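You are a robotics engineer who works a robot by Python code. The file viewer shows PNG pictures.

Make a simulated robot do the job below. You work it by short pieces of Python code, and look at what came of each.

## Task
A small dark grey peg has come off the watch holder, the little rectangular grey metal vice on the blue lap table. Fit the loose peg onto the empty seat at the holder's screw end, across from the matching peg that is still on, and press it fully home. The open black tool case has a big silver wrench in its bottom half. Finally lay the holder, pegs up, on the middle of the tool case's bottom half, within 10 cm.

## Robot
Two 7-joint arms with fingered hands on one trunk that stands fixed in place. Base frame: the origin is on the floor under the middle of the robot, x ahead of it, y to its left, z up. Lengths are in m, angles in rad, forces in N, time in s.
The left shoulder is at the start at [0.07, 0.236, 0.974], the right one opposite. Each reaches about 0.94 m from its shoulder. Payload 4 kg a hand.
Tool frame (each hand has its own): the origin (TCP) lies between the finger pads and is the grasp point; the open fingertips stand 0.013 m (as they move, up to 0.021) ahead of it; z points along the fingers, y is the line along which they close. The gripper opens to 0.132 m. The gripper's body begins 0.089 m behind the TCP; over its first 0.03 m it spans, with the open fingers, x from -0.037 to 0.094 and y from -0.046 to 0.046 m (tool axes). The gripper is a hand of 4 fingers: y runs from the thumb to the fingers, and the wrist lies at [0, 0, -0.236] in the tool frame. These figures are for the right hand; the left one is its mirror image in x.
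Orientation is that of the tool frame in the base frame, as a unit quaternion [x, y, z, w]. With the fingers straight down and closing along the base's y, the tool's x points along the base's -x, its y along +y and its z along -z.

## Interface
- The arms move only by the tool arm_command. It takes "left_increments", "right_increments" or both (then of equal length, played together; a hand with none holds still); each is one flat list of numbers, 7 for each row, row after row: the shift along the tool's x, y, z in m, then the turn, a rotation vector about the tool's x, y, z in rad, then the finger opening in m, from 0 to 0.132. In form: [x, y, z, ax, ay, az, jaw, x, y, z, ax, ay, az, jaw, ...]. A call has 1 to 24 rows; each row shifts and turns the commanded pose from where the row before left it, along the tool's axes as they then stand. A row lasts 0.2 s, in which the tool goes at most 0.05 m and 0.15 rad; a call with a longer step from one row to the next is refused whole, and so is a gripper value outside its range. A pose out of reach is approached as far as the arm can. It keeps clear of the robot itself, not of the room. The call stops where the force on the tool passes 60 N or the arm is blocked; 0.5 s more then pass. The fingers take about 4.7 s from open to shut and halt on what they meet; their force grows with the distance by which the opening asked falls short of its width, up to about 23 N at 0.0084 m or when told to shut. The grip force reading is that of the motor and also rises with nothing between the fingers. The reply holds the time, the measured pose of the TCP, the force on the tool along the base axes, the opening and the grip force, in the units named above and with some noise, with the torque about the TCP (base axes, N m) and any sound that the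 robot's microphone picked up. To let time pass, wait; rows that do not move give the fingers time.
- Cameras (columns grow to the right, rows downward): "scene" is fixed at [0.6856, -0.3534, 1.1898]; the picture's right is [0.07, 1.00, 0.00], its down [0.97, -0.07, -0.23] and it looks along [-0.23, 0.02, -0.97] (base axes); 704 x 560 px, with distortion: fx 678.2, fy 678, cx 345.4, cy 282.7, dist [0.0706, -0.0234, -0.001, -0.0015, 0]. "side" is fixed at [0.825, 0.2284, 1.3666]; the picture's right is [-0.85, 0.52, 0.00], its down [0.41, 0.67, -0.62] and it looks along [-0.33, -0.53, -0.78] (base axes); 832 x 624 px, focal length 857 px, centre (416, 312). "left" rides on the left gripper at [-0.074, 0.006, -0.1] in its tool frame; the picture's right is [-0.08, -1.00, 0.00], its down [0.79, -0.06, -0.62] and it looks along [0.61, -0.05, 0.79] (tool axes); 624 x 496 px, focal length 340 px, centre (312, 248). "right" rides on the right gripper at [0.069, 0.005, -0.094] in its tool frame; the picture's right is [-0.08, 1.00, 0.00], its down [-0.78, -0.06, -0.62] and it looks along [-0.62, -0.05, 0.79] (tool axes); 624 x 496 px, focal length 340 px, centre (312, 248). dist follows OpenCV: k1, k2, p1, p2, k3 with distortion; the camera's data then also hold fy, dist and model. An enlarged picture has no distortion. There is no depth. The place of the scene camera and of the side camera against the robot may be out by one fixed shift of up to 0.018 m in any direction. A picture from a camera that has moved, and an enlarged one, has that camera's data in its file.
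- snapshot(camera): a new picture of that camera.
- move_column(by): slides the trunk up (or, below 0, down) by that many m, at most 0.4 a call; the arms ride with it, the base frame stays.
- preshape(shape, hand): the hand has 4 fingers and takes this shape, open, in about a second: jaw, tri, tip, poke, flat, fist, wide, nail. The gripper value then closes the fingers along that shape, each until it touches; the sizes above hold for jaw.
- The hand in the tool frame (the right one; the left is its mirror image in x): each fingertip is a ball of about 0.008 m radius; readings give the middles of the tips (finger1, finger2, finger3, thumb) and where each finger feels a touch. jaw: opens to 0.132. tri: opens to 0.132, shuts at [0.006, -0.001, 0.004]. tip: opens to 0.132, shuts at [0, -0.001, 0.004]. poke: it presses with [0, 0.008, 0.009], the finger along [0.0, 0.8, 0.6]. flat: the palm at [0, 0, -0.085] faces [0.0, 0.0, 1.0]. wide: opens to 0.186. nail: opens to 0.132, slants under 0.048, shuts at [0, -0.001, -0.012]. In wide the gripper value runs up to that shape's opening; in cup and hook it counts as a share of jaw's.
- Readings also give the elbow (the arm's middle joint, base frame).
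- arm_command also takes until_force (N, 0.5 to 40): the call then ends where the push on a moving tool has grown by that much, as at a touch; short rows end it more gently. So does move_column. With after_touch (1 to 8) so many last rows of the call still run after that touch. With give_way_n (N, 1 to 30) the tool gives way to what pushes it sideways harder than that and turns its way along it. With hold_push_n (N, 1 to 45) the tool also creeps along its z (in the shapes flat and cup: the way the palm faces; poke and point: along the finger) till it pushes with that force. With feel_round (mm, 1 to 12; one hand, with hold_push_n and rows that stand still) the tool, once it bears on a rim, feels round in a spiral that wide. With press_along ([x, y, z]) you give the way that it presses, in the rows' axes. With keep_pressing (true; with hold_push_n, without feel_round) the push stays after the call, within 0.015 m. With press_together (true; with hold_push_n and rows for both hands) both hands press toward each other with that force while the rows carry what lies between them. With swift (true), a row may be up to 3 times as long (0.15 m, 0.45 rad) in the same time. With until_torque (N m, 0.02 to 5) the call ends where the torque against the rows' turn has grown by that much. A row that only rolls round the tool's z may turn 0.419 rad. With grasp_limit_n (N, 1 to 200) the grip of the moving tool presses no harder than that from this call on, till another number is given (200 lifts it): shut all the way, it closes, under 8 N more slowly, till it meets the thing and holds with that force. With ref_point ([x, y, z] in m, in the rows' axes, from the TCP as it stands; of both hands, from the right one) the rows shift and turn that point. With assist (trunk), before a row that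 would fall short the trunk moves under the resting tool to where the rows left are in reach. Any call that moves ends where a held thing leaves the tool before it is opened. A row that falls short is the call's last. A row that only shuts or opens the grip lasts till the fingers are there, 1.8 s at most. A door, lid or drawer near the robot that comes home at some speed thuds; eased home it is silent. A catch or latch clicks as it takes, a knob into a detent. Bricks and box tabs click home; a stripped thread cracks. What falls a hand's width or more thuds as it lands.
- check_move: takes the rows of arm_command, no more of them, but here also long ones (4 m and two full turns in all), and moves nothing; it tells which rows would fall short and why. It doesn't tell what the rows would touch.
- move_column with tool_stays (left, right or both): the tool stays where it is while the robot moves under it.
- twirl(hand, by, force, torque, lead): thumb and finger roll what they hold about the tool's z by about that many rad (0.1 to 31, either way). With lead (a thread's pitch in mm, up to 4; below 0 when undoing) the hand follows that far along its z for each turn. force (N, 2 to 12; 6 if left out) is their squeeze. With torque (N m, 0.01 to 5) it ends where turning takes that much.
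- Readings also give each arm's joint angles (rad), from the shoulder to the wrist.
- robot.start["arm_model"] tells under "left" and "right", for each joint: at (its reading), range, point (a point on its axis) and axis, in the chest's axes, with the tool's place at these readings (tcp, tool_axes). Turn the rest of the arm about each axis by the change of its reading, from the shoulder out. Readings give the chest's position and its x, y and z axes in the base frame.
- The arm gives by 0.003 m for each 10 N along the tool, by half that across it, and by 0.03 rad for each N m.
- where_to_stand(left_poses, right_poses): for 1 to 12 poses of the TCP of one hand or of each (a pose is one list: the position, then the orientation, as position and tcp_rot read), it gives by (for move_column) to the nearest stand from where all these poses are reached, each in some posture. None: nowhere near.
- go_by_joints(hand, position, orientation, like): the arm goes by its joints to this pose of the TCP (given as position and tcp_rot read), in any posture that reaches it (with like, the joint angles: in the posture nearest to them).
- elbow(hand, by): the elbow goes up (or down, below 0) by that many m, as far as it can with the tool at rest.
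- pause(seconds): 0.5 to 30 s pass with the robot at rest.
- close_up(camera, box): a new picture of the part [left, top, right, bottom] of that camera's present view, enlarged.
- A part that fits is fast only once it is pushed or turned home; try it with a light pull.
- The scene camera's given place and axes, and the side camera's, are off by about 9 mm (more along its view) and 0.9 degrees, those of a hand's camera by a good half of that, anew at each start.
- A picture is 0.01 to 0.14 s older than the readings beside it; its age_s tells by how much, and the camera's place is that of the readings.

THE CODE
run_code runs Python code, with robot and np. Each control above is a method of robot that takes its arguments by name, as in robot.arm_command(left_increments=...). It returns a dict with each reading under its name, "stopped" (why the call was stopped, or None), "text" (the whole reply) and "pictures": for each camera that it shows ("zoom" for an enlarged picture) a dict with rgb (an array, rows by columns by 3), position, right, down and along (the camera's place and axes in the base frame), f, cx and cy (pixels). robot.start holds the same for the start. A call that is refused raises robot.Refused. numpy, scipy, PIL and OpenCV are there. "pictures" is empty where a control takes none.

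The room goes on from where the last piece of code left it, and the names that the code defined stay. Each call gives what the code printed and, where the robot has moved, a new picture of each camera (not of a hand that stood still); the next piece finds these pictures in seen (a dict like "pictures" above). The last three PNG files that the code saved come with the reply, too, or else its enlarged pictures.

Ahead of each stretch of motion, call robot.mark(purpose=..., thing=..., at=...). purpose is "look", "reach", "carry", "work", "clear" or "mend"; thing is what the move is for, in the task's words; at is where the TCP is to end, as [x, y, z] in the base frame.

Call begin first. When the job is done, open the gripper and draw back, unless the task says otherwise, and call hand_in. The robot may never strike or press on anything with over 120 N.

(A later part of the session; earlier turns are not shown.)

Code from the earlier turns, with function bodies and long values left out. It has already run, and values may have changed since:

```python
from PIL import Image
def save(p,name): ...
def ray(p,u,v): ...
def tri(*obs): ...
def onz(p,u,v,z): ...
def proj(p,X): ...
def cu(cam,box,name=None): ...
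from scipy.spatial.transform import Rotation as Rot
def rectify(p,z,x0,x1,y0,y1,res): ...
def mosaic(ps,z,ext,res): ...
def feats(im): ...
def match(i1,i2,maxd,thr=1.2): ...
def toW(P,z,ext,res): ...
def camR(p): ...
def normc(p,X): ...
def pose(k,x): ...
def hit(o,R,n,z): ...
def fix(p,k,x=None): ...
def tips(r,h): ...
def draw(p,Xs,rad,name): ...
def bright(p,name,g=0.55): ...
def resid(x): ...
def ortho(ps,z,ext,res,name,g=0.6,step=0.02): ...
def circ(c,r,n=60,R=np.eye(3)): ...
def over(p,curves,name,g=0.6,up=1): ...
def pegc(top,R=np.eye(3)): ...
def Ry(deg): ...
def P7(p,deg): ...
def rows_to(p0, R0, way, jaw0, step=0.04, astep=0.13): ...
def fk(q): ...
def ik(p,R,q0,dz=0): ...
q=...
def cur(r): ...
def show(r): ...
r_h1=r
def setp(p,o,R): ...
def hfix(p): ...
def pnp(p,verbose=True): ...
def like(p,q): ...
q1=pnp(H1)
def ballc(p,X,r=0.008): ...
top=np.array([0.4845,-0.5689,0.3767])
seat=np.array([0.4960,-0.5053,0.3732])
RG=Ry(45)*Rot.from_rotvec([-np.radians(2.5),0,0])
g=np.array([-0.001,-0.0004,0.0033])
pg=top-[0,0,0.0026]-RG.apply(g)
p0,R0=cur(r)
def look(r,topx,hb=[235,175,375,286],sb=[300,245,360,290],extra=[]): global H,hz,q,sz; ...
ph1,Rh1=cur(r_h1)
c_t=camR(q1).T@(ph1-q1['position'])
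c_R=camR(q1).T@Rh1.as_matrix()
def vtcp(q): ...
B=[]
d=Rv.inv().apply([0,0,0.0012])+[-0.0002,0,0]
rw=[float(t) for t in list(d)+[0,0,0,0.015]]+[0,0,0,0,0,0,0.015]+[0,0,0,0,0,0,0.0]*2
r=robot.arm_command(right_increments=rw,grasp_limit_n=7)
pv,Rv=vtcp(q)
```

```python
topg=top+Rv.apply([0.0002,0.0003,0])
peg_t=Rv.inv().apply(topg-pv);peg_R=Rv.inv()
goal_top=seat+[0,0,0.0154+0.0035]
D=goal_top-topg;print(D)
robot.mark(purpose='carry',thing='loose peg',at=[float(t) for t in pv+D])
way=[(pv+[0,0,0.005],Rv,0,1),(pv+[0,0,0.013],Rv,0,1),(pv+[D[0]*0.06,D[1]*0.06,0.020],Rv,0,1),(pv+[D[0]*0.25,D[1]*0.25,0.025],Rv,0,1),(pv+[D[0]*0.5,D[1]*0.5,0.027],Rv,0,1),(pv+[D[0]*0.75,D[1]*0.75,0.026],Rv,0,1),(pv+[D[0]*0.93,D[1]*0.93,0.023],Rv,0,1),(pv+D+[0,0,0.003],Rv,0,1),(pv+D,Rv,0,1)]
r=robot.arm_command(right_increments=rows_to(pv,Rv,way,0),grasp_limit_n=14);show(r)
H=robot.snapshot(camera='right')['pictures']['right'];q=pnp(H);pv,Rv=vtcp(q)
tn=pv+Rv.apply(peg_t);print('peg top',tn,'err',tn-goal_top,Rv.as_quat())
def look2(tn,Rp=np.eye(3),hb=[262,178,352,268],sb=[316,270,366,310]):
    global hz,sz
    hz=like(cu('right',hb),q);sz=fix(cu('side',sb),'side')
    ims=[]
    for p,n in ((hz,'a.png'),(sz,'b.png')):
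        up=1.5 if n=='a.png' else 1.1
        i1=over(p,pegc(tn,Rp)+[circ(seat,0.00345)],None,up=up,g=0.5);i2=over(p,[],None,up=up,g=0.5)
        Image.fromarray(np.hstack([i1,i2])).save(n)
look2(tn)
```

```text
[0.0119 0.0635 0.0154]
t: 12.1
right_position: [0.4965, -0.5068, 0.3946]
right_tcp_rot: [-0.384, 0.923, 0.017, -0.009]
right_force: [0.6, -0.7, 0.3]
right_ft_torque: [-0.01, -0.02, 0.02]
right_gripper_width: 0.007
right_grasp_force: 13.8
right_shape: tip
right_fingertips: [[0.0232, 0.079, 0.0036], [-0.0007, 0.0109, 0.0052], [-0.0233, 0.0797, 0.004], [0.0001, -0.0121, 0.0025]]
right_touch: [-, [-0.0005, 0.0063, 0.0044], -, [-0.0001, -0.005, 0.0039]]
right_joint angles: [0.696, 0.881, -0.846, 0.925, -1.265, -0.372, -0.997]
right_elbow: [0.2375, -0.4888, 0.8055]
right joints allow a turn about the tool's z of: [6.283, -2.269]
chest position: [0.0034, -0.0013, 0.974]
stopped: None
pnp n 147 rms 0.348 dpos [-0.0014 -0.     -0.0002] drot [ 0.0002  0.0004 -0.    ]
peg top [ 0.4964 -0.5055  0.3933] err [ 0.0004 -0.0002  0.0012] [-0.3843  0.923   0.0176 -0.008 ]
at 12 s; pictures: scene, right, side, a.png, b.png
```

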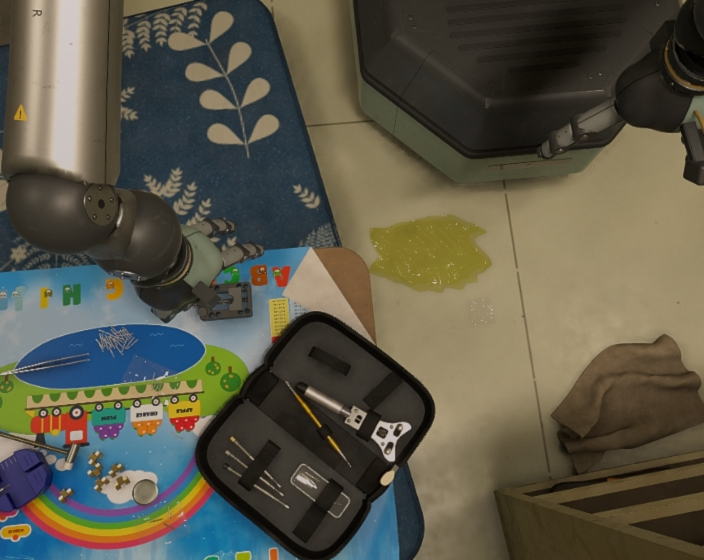

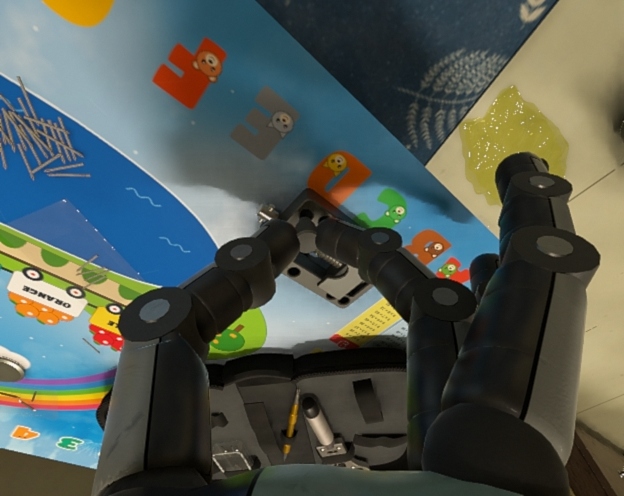

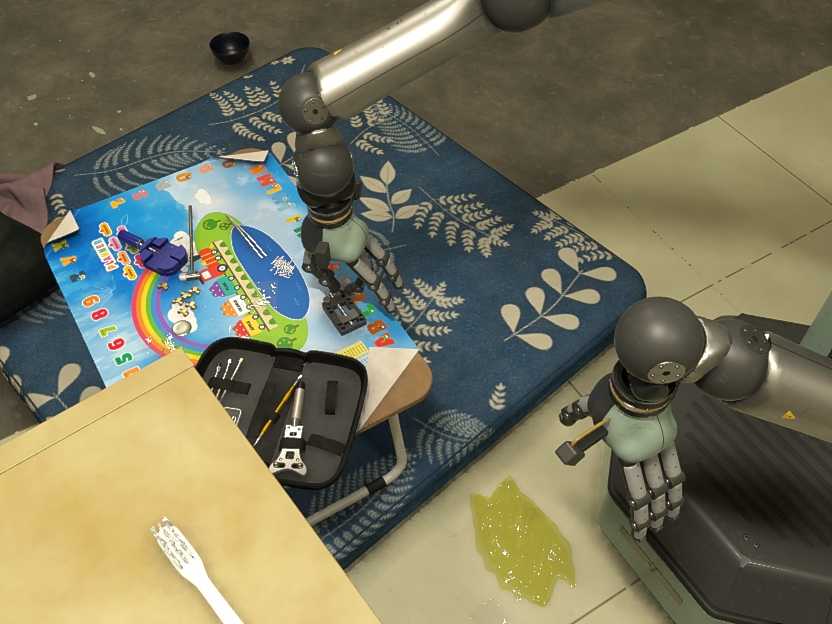

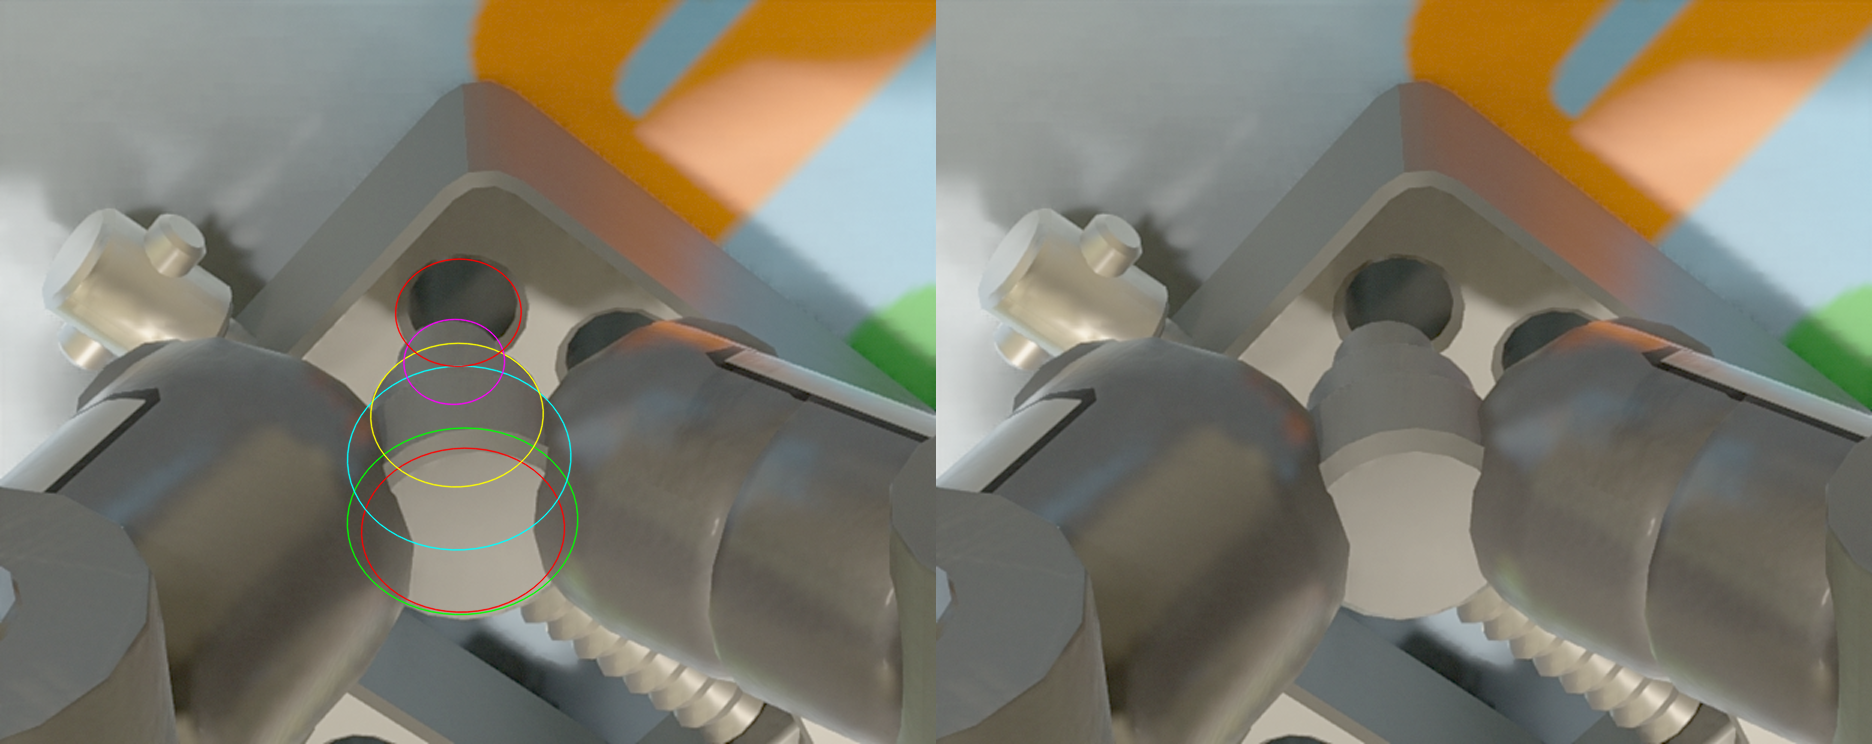

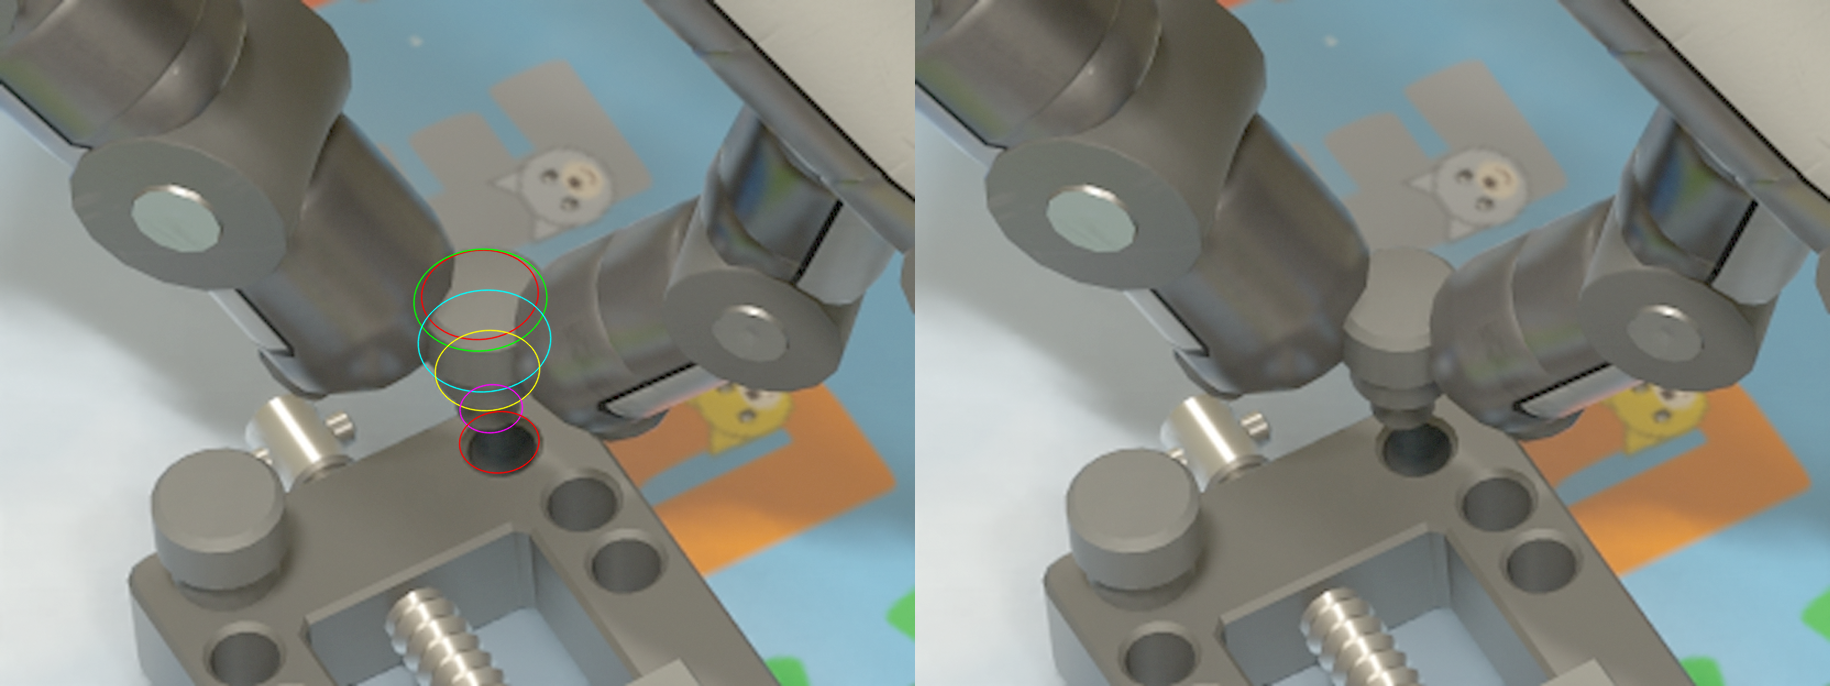

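```python
seat=np.array([0.4959,-0.5051,0.3731]);home=seat+[0,0,0.0102]
D=home-tn;print(D)
robot.mark(purpose='work',thing='loose peg',at=[float(t) for t in pv+D])
way=[(pv+[D[0],D[1],-0.002],Rv,0,2),(pv+D-[0,0,0.0005],Rv,0,8)]
r=robot.arm_command(right_increments=rows_to(pv,Rv,way,0),until_force=4);show(r)
def state():
    global H,q,pv,Rv,tn
    H=robot.snapshot(camera='right')['pictures']['right'];q=pnp(H);pv,Rv=vtcp(q)
    tn=pv+Rv.apply(peg_t);print('tcp',pv,'peg top',tn,'from home',tn-home,Rv.as_quat())
state();look2(tn)
```

```text
[-0.0005  0.0004 -0.01  ]
t: 14.5
right_position: [0.4963, -0.5056, 0.3879]
right_tcp_rot: [-0.384, 0.923, 0.017, -0.009]
right_force: [-0.7, 0.6, -0.1]
right_ft_torque: [0.0, -0.03, 0.01]
right_gripper_width: 0.007
right_grasp_force: 13.5
right_shape: tip
right_fingertips: [[0.0232, 0.079, 0.0036], [-0.0007, 0.0109, 0.0052], [-0.0233, 0.0797, 0.004], [0.0001, -0.0121, 0.0025]]
right_touch: [-, [-0.0001, 0.0062, 0.0049], -, [-0.0007, -0.0053, 0.0039]]
right_joint angles: [0.691, 0.873, -0.852, 0.911, -1.248, -0.37, -1.009]
right_elbow: [0.2417, -0.4844, 0.7991]
right joints allow a turn about the tool's z of: [6.283, -2.269]
chest position: [0.0034, -0.0013, 0.9739]
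stopped in row 9 (right hand): the force on the tool changed by as much as was asked; the commanded pose now lies on the row's line, as far along as the tool got
stopped: stopped in row 9 (right hand): the force on the tool changed by as much as was asked; the commanded pose now lies on the row's line, as far along as the tool got
pnp n 133 rms 0.602 dpos [-0.0008  0.     -0.0005] drot [0.0019 0.0002 0.0002]
tcp [ 0.4944 -0.5057  0.3869] peg top [ 0.4951 -0.505   0.3868] from home [-0.0008  0.0001  0.0035] [-0.3844  0.923   0.0184 -0.0075]
at 14 s; pictures: scene, right, side, a.png, b.png
```

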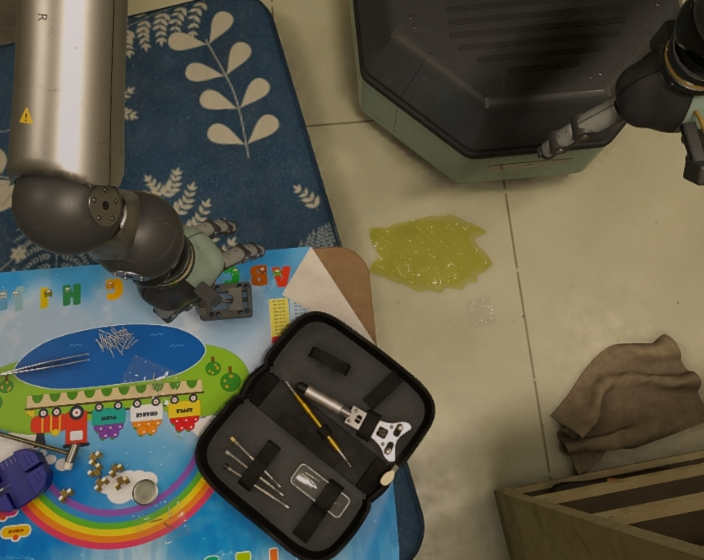

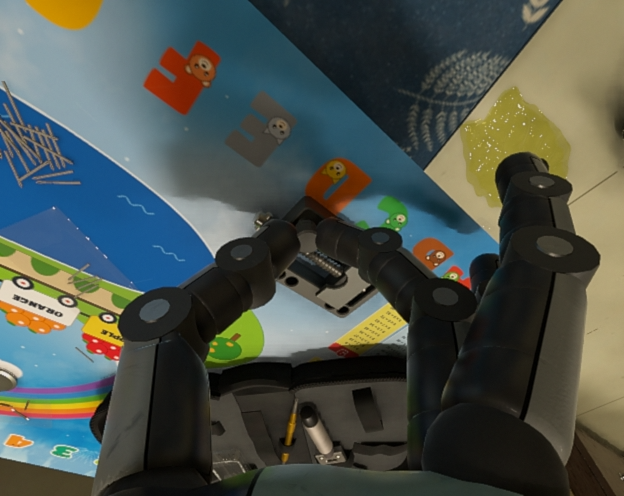

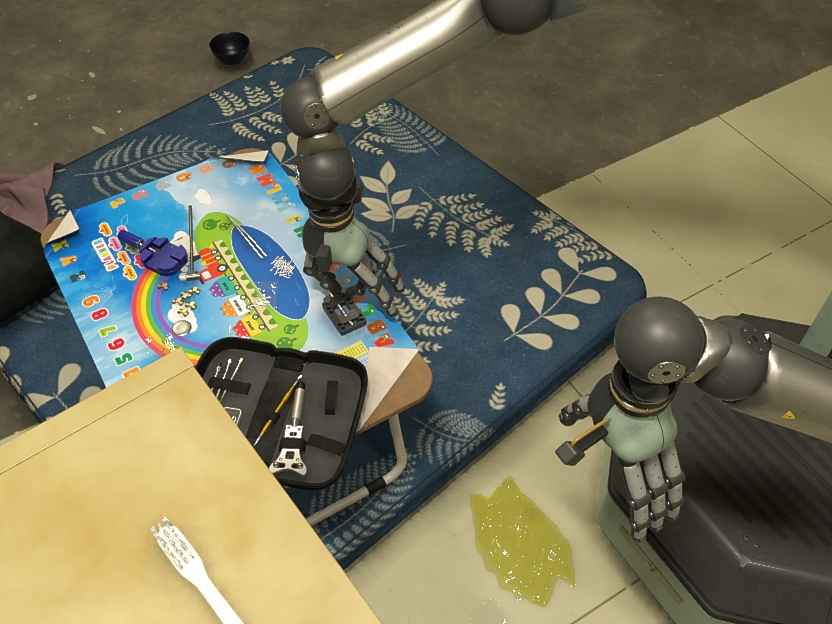

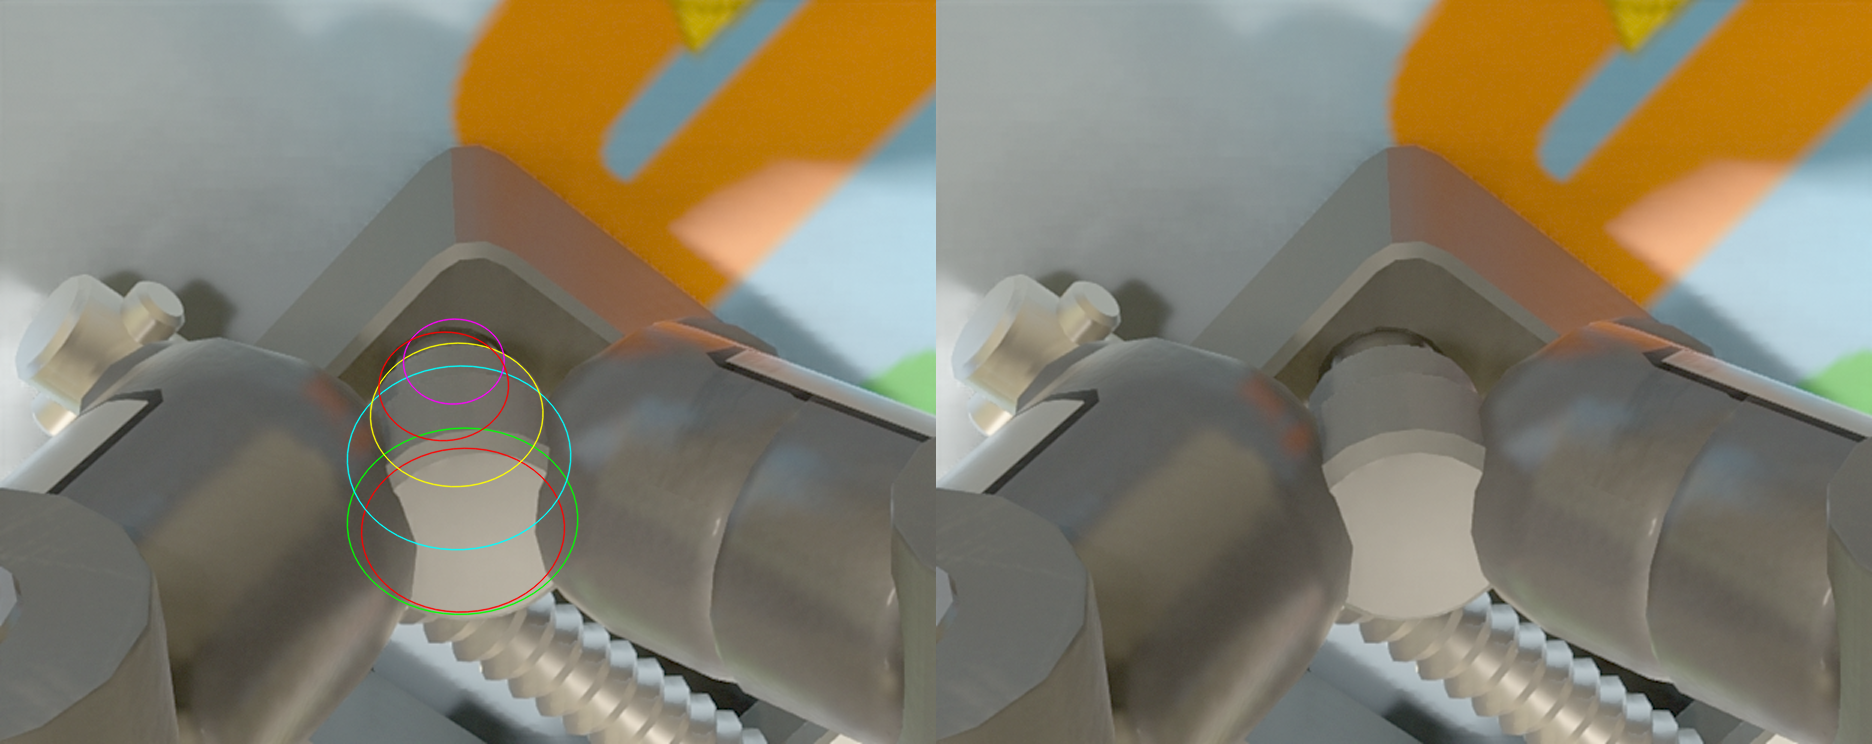

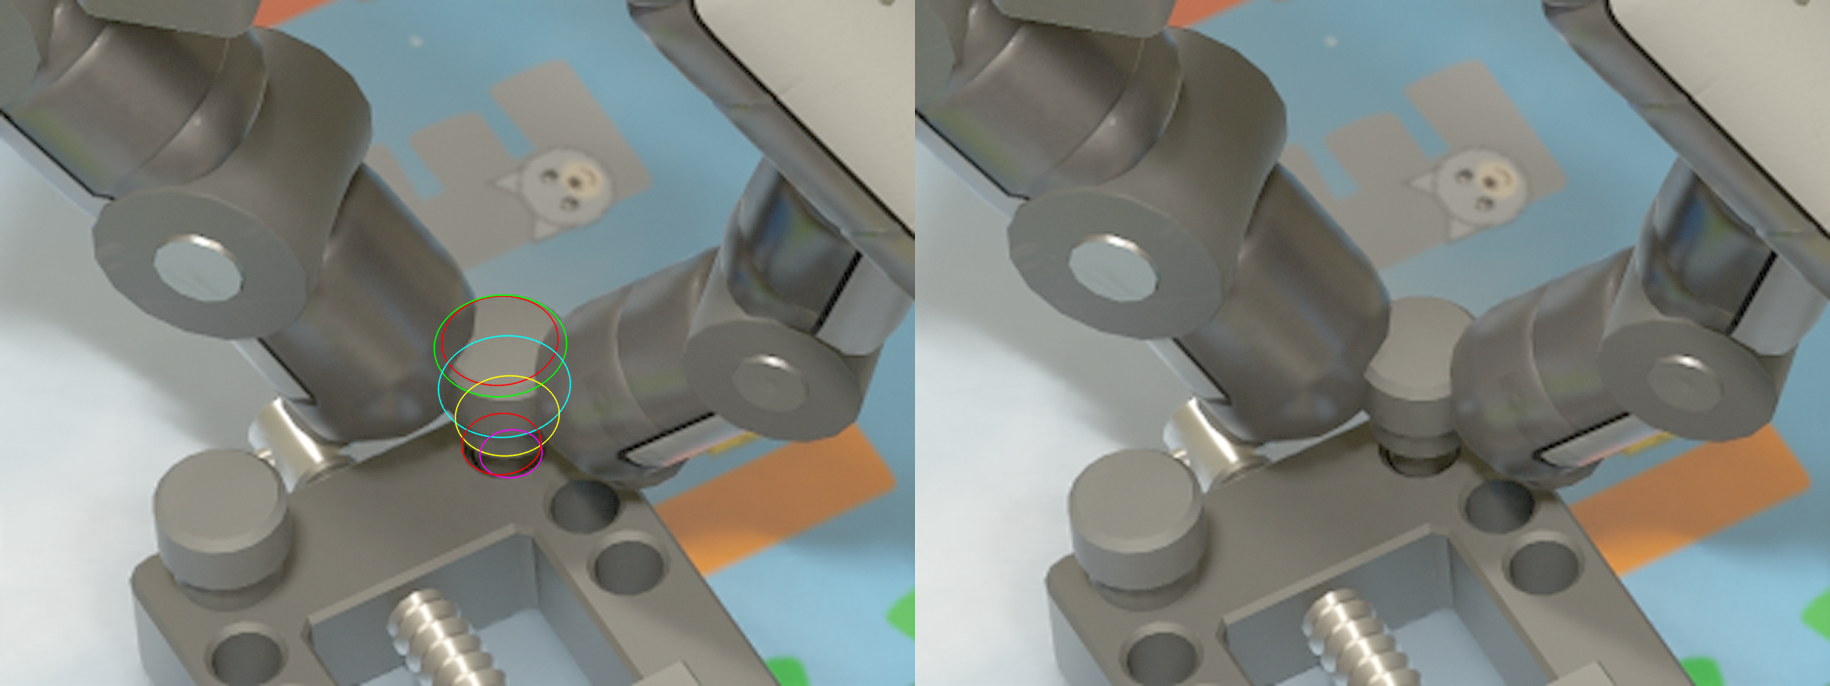

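```python
dn=[float(t) for t in Rv.inv().apply([0,0,-1])]
r=robot.arm_command(right_increments=[0,0,0,0,0,0,0.0]*10,hold_push_n=14,press_along=dn,grasp_limit_n=20);show(r)
state();look2(tn)
```

```text
t: 16.7
right_position: [0.4962, -0.5057, 0.3854]
right_tcp_rot: [-0.384, 0.923, 0.016, -0.008]
right_force: [-2.5, 0.1, 16.2]
right_mean force: [-2.41, -0.6, 12.81]
right_ft_torque: [0.0, -0.01, -0.01]
right_gripper_width: 0.0074
right_grasp_force: 20.0
right_shape: tip
right_fingertips: [[0.0239, 0.079, 0.0042], [-0.0007, 0.0109, 0.0052], [-0.0223, 0.078, 0.0039], [0.0, -0.0102, 0.002]]
right_touch: [-, [-0.0001, 0.0077, 0.006], -, [-0.002, -0.0068, 0.006]]
right_joint angles: [0.695, 0.864, -0.857, 0.888, -1.237, -0.367, -1.025]
right_elbow: [0.2412, -0.4827, 0.8005]
right joints allow a turn about the tool's z of: [6.283, -2.618]
chest position: [0.0003, -0.0006, 0.9725]
stopped: None
pnp n 126 rms 0.636 dpos [-0.0007 -0.0002  0.0002] drot [-0.001   0.001   0.0008]
tcp [ 0.4956 -0.5062  0.3846] peg top [ 0.4963 -0.5055  0.3846] from home [ 0.0004 -0.0004  0.0013] [-0.384   0.9232  0.0162 -0.0072]
at 17 s; pictures: scene, side, a.png, b.png
```

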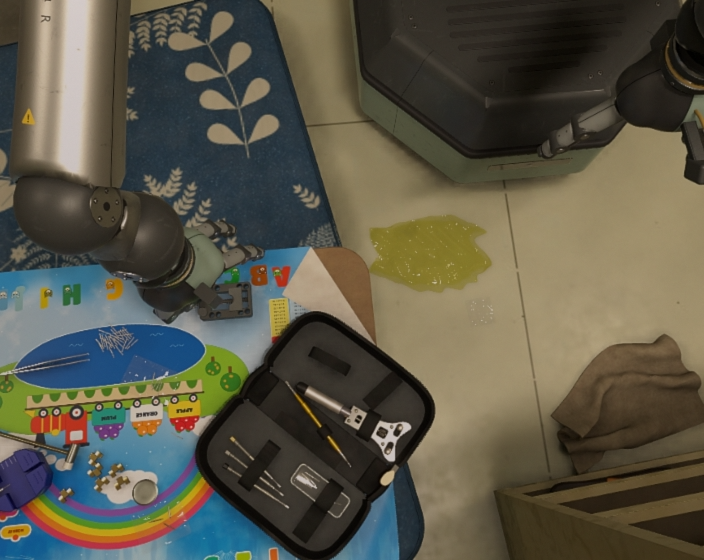

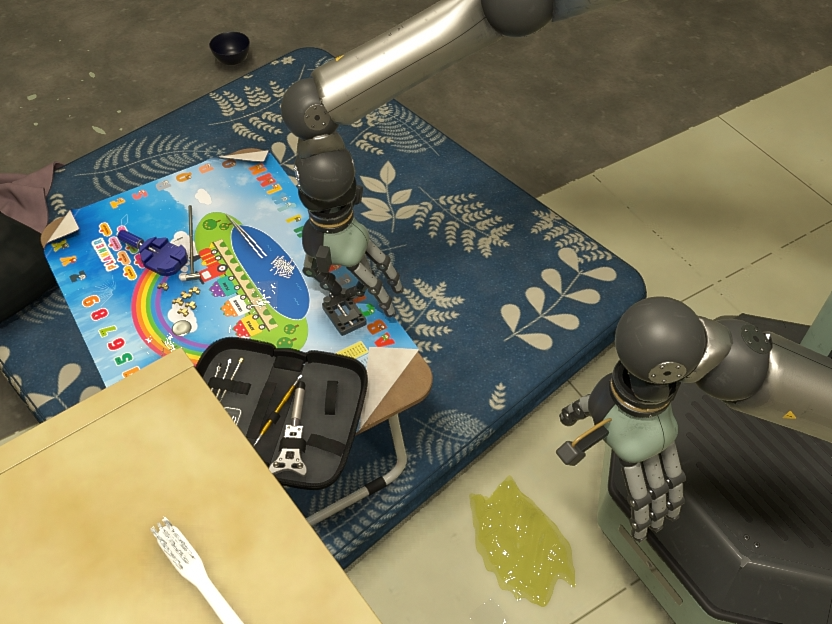

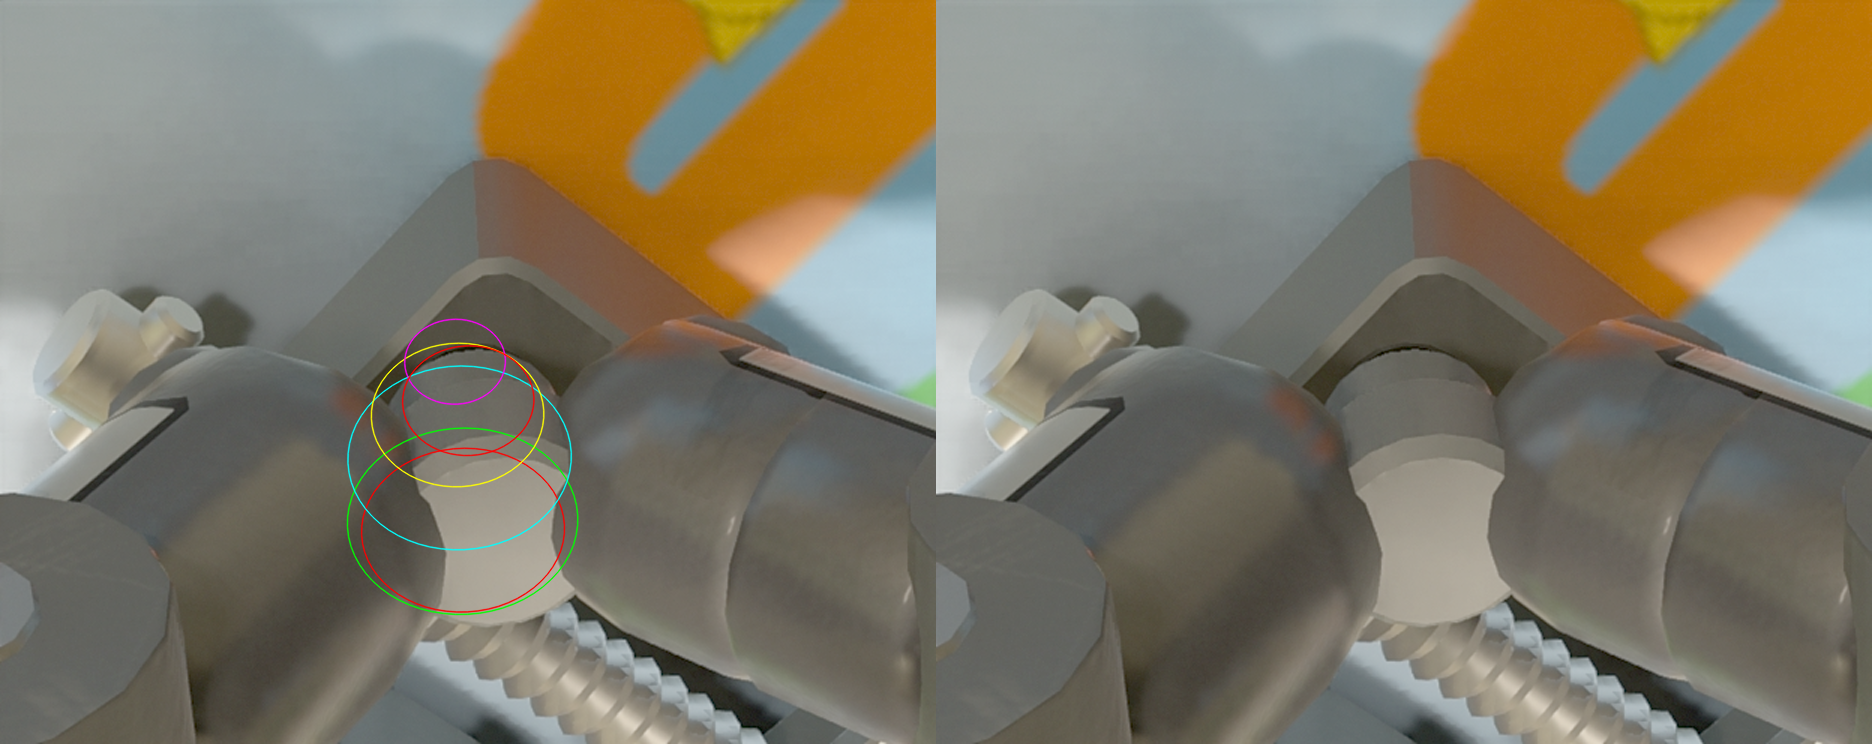

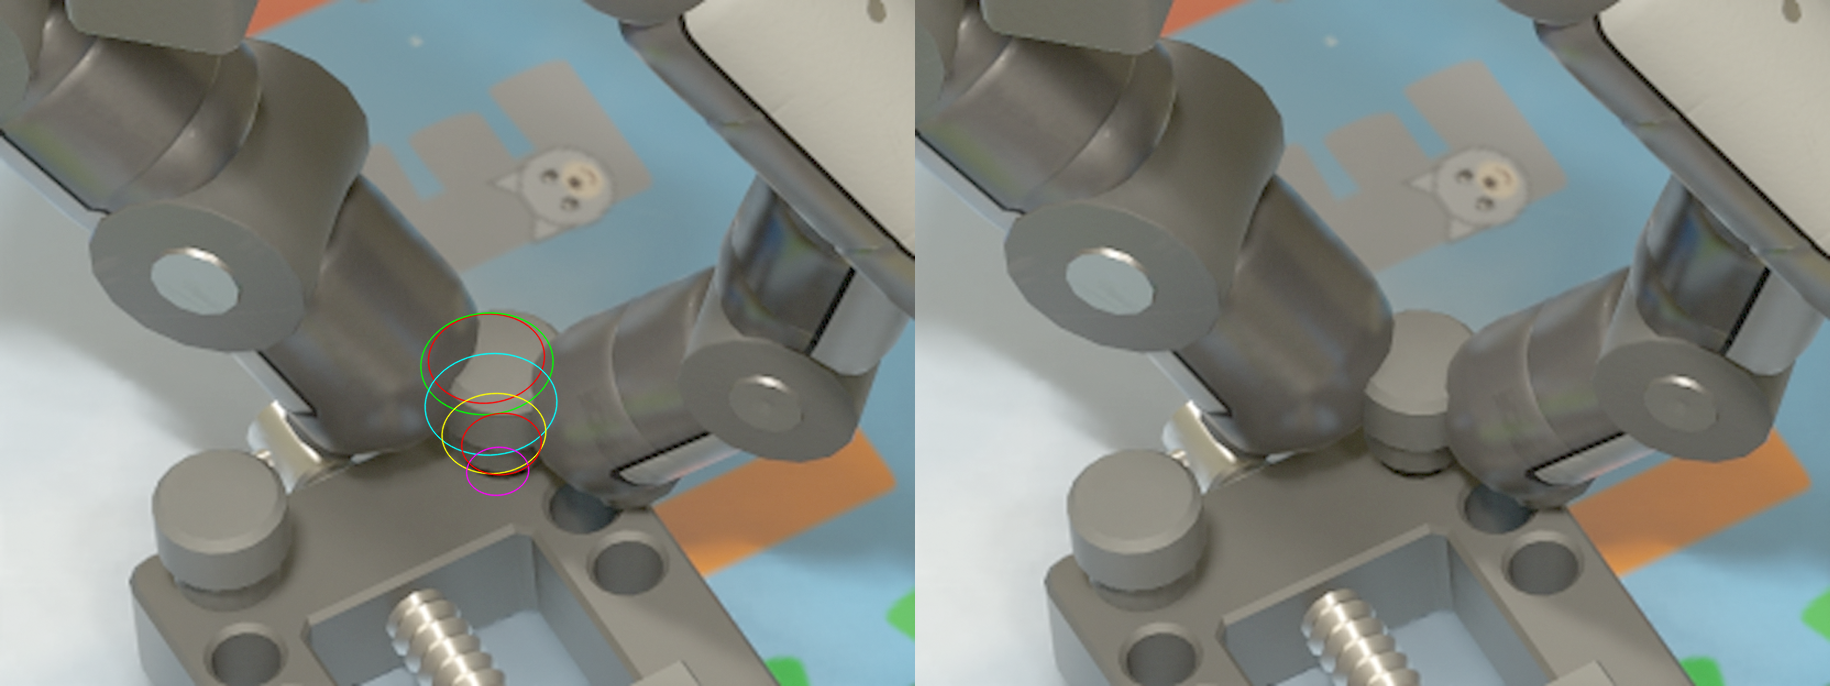

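```python
r=robot.arm_command(right_increments=[0,0,0,0,0,0,0.0]*7,hold_push_n=25,press_along=dn,grasp_limit_n=23);show(r)
state();look2(tn+Rv.apply([0,0.001,0]))
```

```text
t: 18.3
right_position: [0.4965, -0.506, 0.3851]
right_tcp_rot: [-0.383, 0.923, 0.016, -0.007]
right_force: [-5.3, 0.5, 26.2]
right_mean force: [-4.09, 0.19, 23.03]
right_ft_torque: [0.06, 0.04, -0.02]
right_gripper_width: 0.0083
right_grasp_force: 22.8
right_shape: tip
right_fingertips: [[0.0239, 0.079, 0.0042], [-0.0007, 0.0109, 0.0052], [-0.0223, 0.078, 0.0039], [-0.0001, -0.0103, 0.0022]]
right_touch: [-, [0.0004, 0.0071, 0.008], -, [-0.0022, -0.0066, 0.0064]]
right_joint angles: [0.698, 0.859, -0.859, 0.874, -1.234, -0.363, -1.031]
right_elbow: [0.2425, -0.4826, 0.803]
right joints allow a turn about the tool's z of: [6.283, -2.618]
chest position: [0.0005, 0.0005, 0.9735]
stopped: None
pnp n 138 rms 0.518 dpos [-0.0008 -0.0002  0.    ] drot [-0.0001 -0.0002  0.0003]
tcp [ 0.4959 -0.5064  0.3842] peg top [ 0.4966 -0.5057  0.3842] from home [ 0.0007 -0.0006  0.0009] [-0.3836  0.9233  0.0166 -0.0059]
at 18 s; pictures: scene, side, a.png, b.png
```

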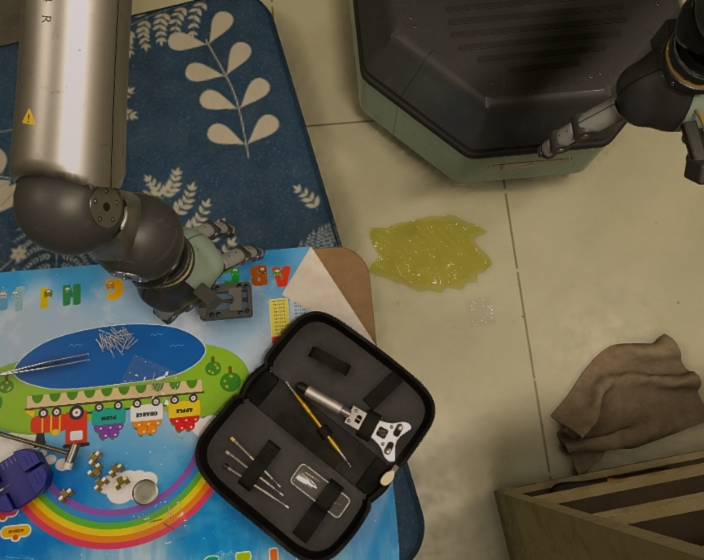

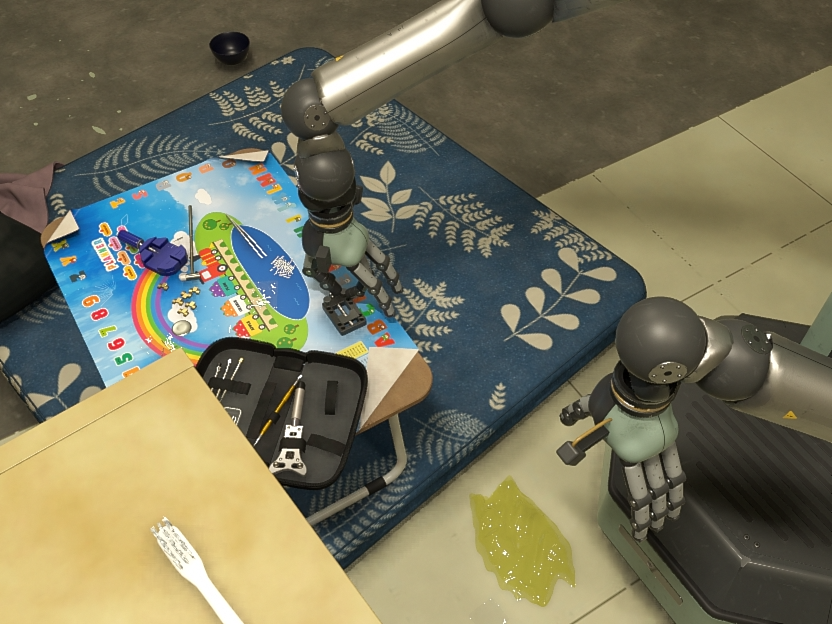

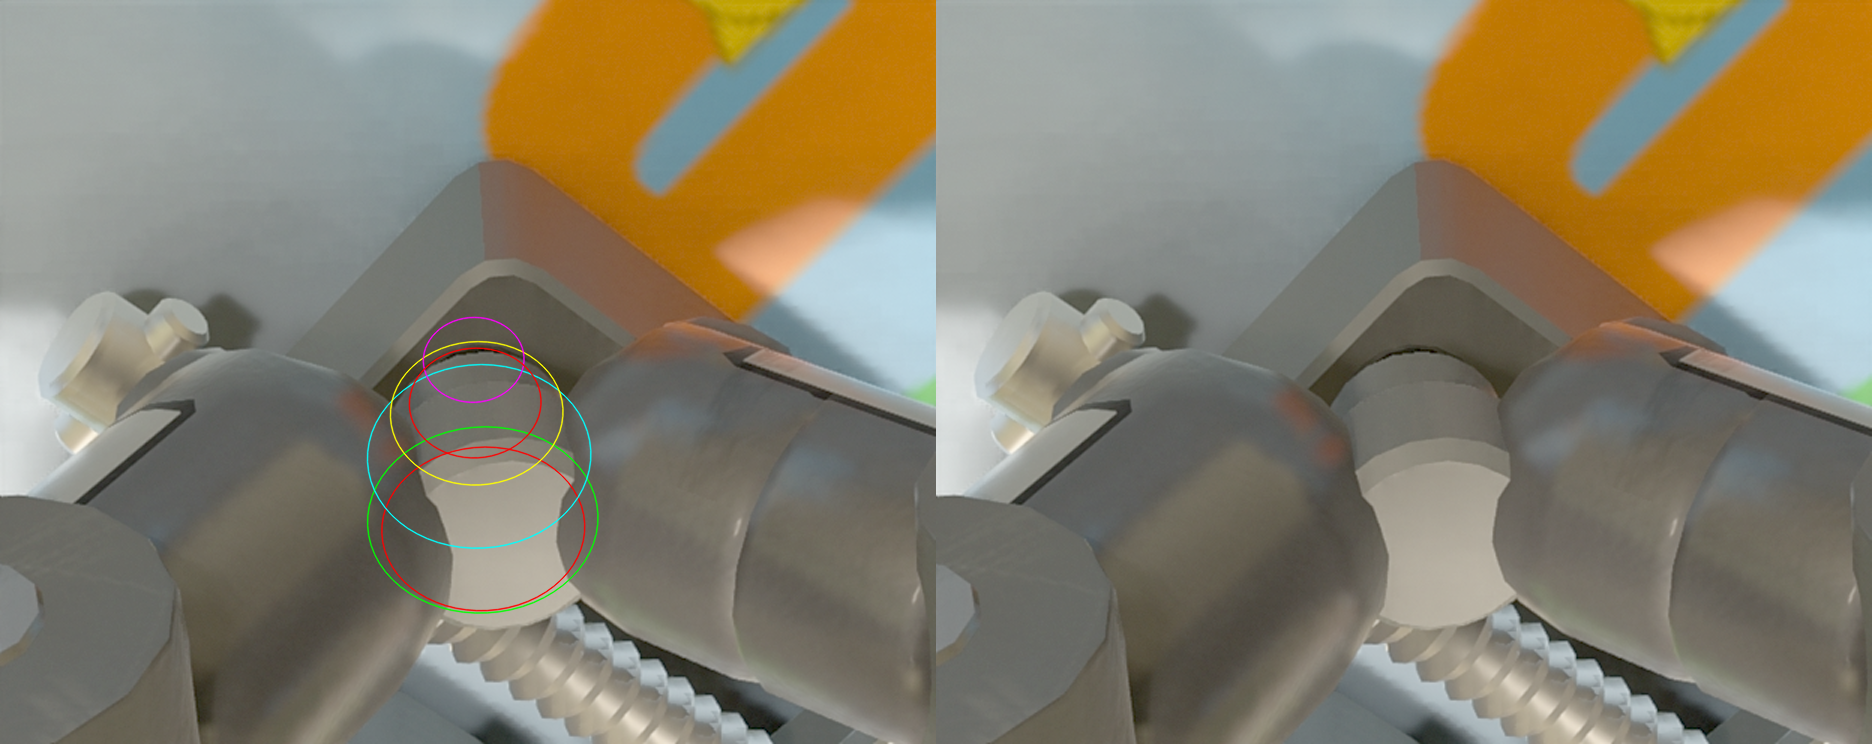

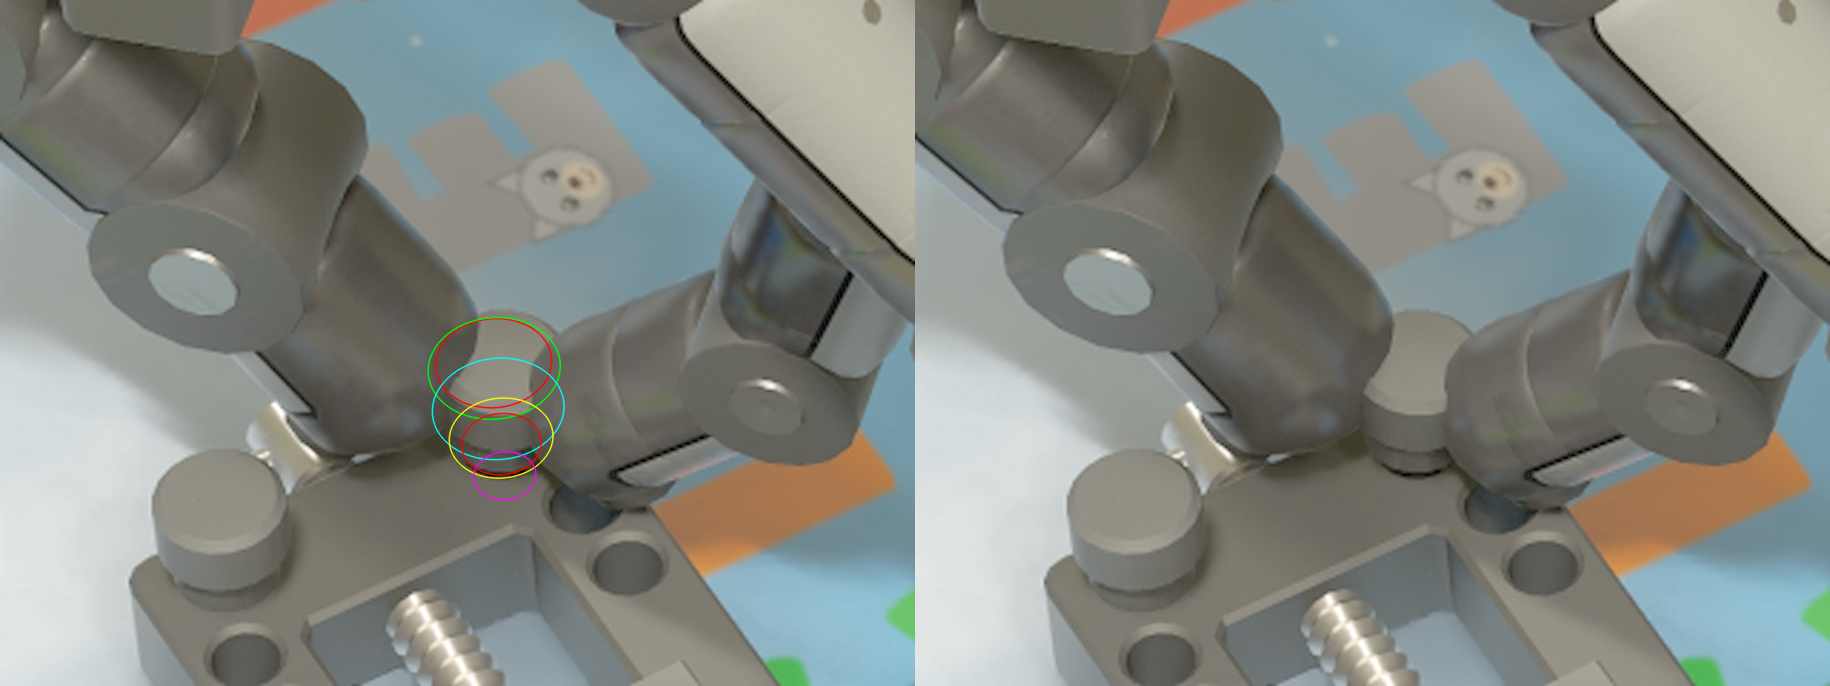

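```python
r=robot.arm_command(right_increments=[0,0,0,0,0,0,0.0]*5,hold_push_n=1,press_along=dn,grasp_limit_n=8);show(r)
state()
```

```text
t: 19.6
right_position: [0.4956, -0.5055, 0.3871]
right_tcp_rot: [-0.384, 0.923, 0.015, -0.009]
right_force: [0.4, -0.1, 1.7]
right_mean force: [-1.15, -0.48, 6.38]
right_ft_torque: [-0.03, -0.04, 0.01]
right_gripper_width: 0.0058
right_grasp_force: 7.7
right_shape: tip
right_fingertips: [[0.0239, 0.079, 0.0042], [0.0002, 0.0118, 0.007], [-0.0223, 0.078, 0.0039], [-0.0001, -0.0122, 0.0034]]
right_touch: [-, [-0.0005, 0.0056, 0.0052], -, [-0.0011, -0.0069, 0.0059]]
right_joint angles: [0.691, 0.871, -0.855, 0.908, -1.244, -0.368, -1.011]
right_elbow: [0.2392, -0.4872, 0.8014]
right joints allow a turn about the tool's z of: [6.283, -2.269]
chest position: [0.0031, -0.0022, 0.9724]
stopped: None
pnp n 142 rms 0.522 dpos [-0.0009  0.0007  0.0004] drot [-0.0008  0.0005 -0.0018]
tcp [ 0.4952 -0.5052  0.3857] peg top [ 0.4959 -0.5045  0.3857] from home [-0.      0.0006  0.0024] [-0.3845  0.923   0.0169 -0.0073]
at 20 s; pictures: scene, side
```

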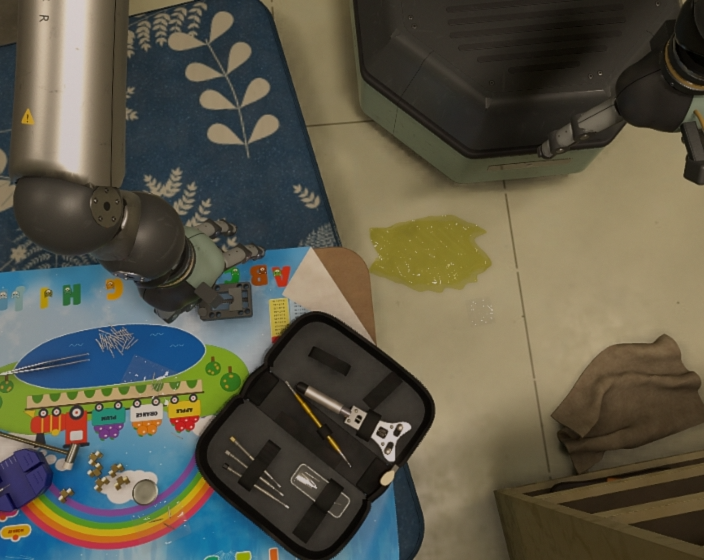

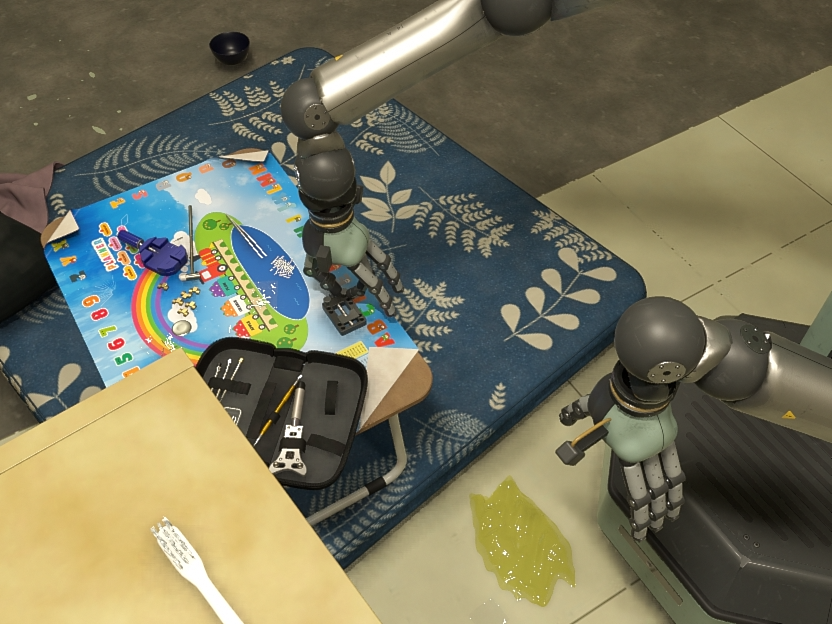

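```python
robot.mark(purpose='work',thing='loose peg',at=[0.4952,-0.5057,0.395])
pp=np.array([0.4952,-0.5057,0.4015])
rw=[0,0,0,0,0,0,0.017]+rows_to(pv,Rv,[(pp,Rv,0.017,3)],0.017)+[0,0,0,0,0,0,0.0]
r=robot.arm_command(right_increments=rw,grasp_limit_n=20);show(r)
state();look2(home+[0,0,0.0017])
```

```text
t: 22.9
right_position: [0.4966, -0.5062, 0.4015]
right_tcp_rot: [-0.384, 0.923, 0.018, -0.008]
right_force: [-0.5, -0.3, -0.6]
right_ft_torque: [0.01, 0.0, 0.01]
right_gripper_width: 0.0
right_grasp_force: 3.3
right_shape: tip
right_fingertips: [[0.0232, 0.0997, -0.01], [0.0003, 0.0047, 0.0063], [-0.0236, 0.0994, -0.0094], [0.0004, -0.0095, 0.0027]]
right_joint angles: [0.693, 0.899, -0.841, 0.963, -1.281, -0.374, -0.972]
right_elbow: [0.2362, -0.491, 0.8078]
right joints allow a turn about the tool's z of: [6.283, -2.269]
chest position: [0.0032, -0.0024, 0.9725]
stopped: None
pnp n 157 rms 0.456 dpos [-0.0003  0.0003  0.    ] drot [ 0.0015  0.0001 -0.0005]
tcp [ 0.494  -0.5057  0.4006] peg top [ 0.4947 -0.505   0.4006] from home [-0.0012  0.0001  0.0173] [-0.3845  0.9229  0.018  -0.0071]
at 23 s; pictures: scene, right, side, a.png, b.png
```

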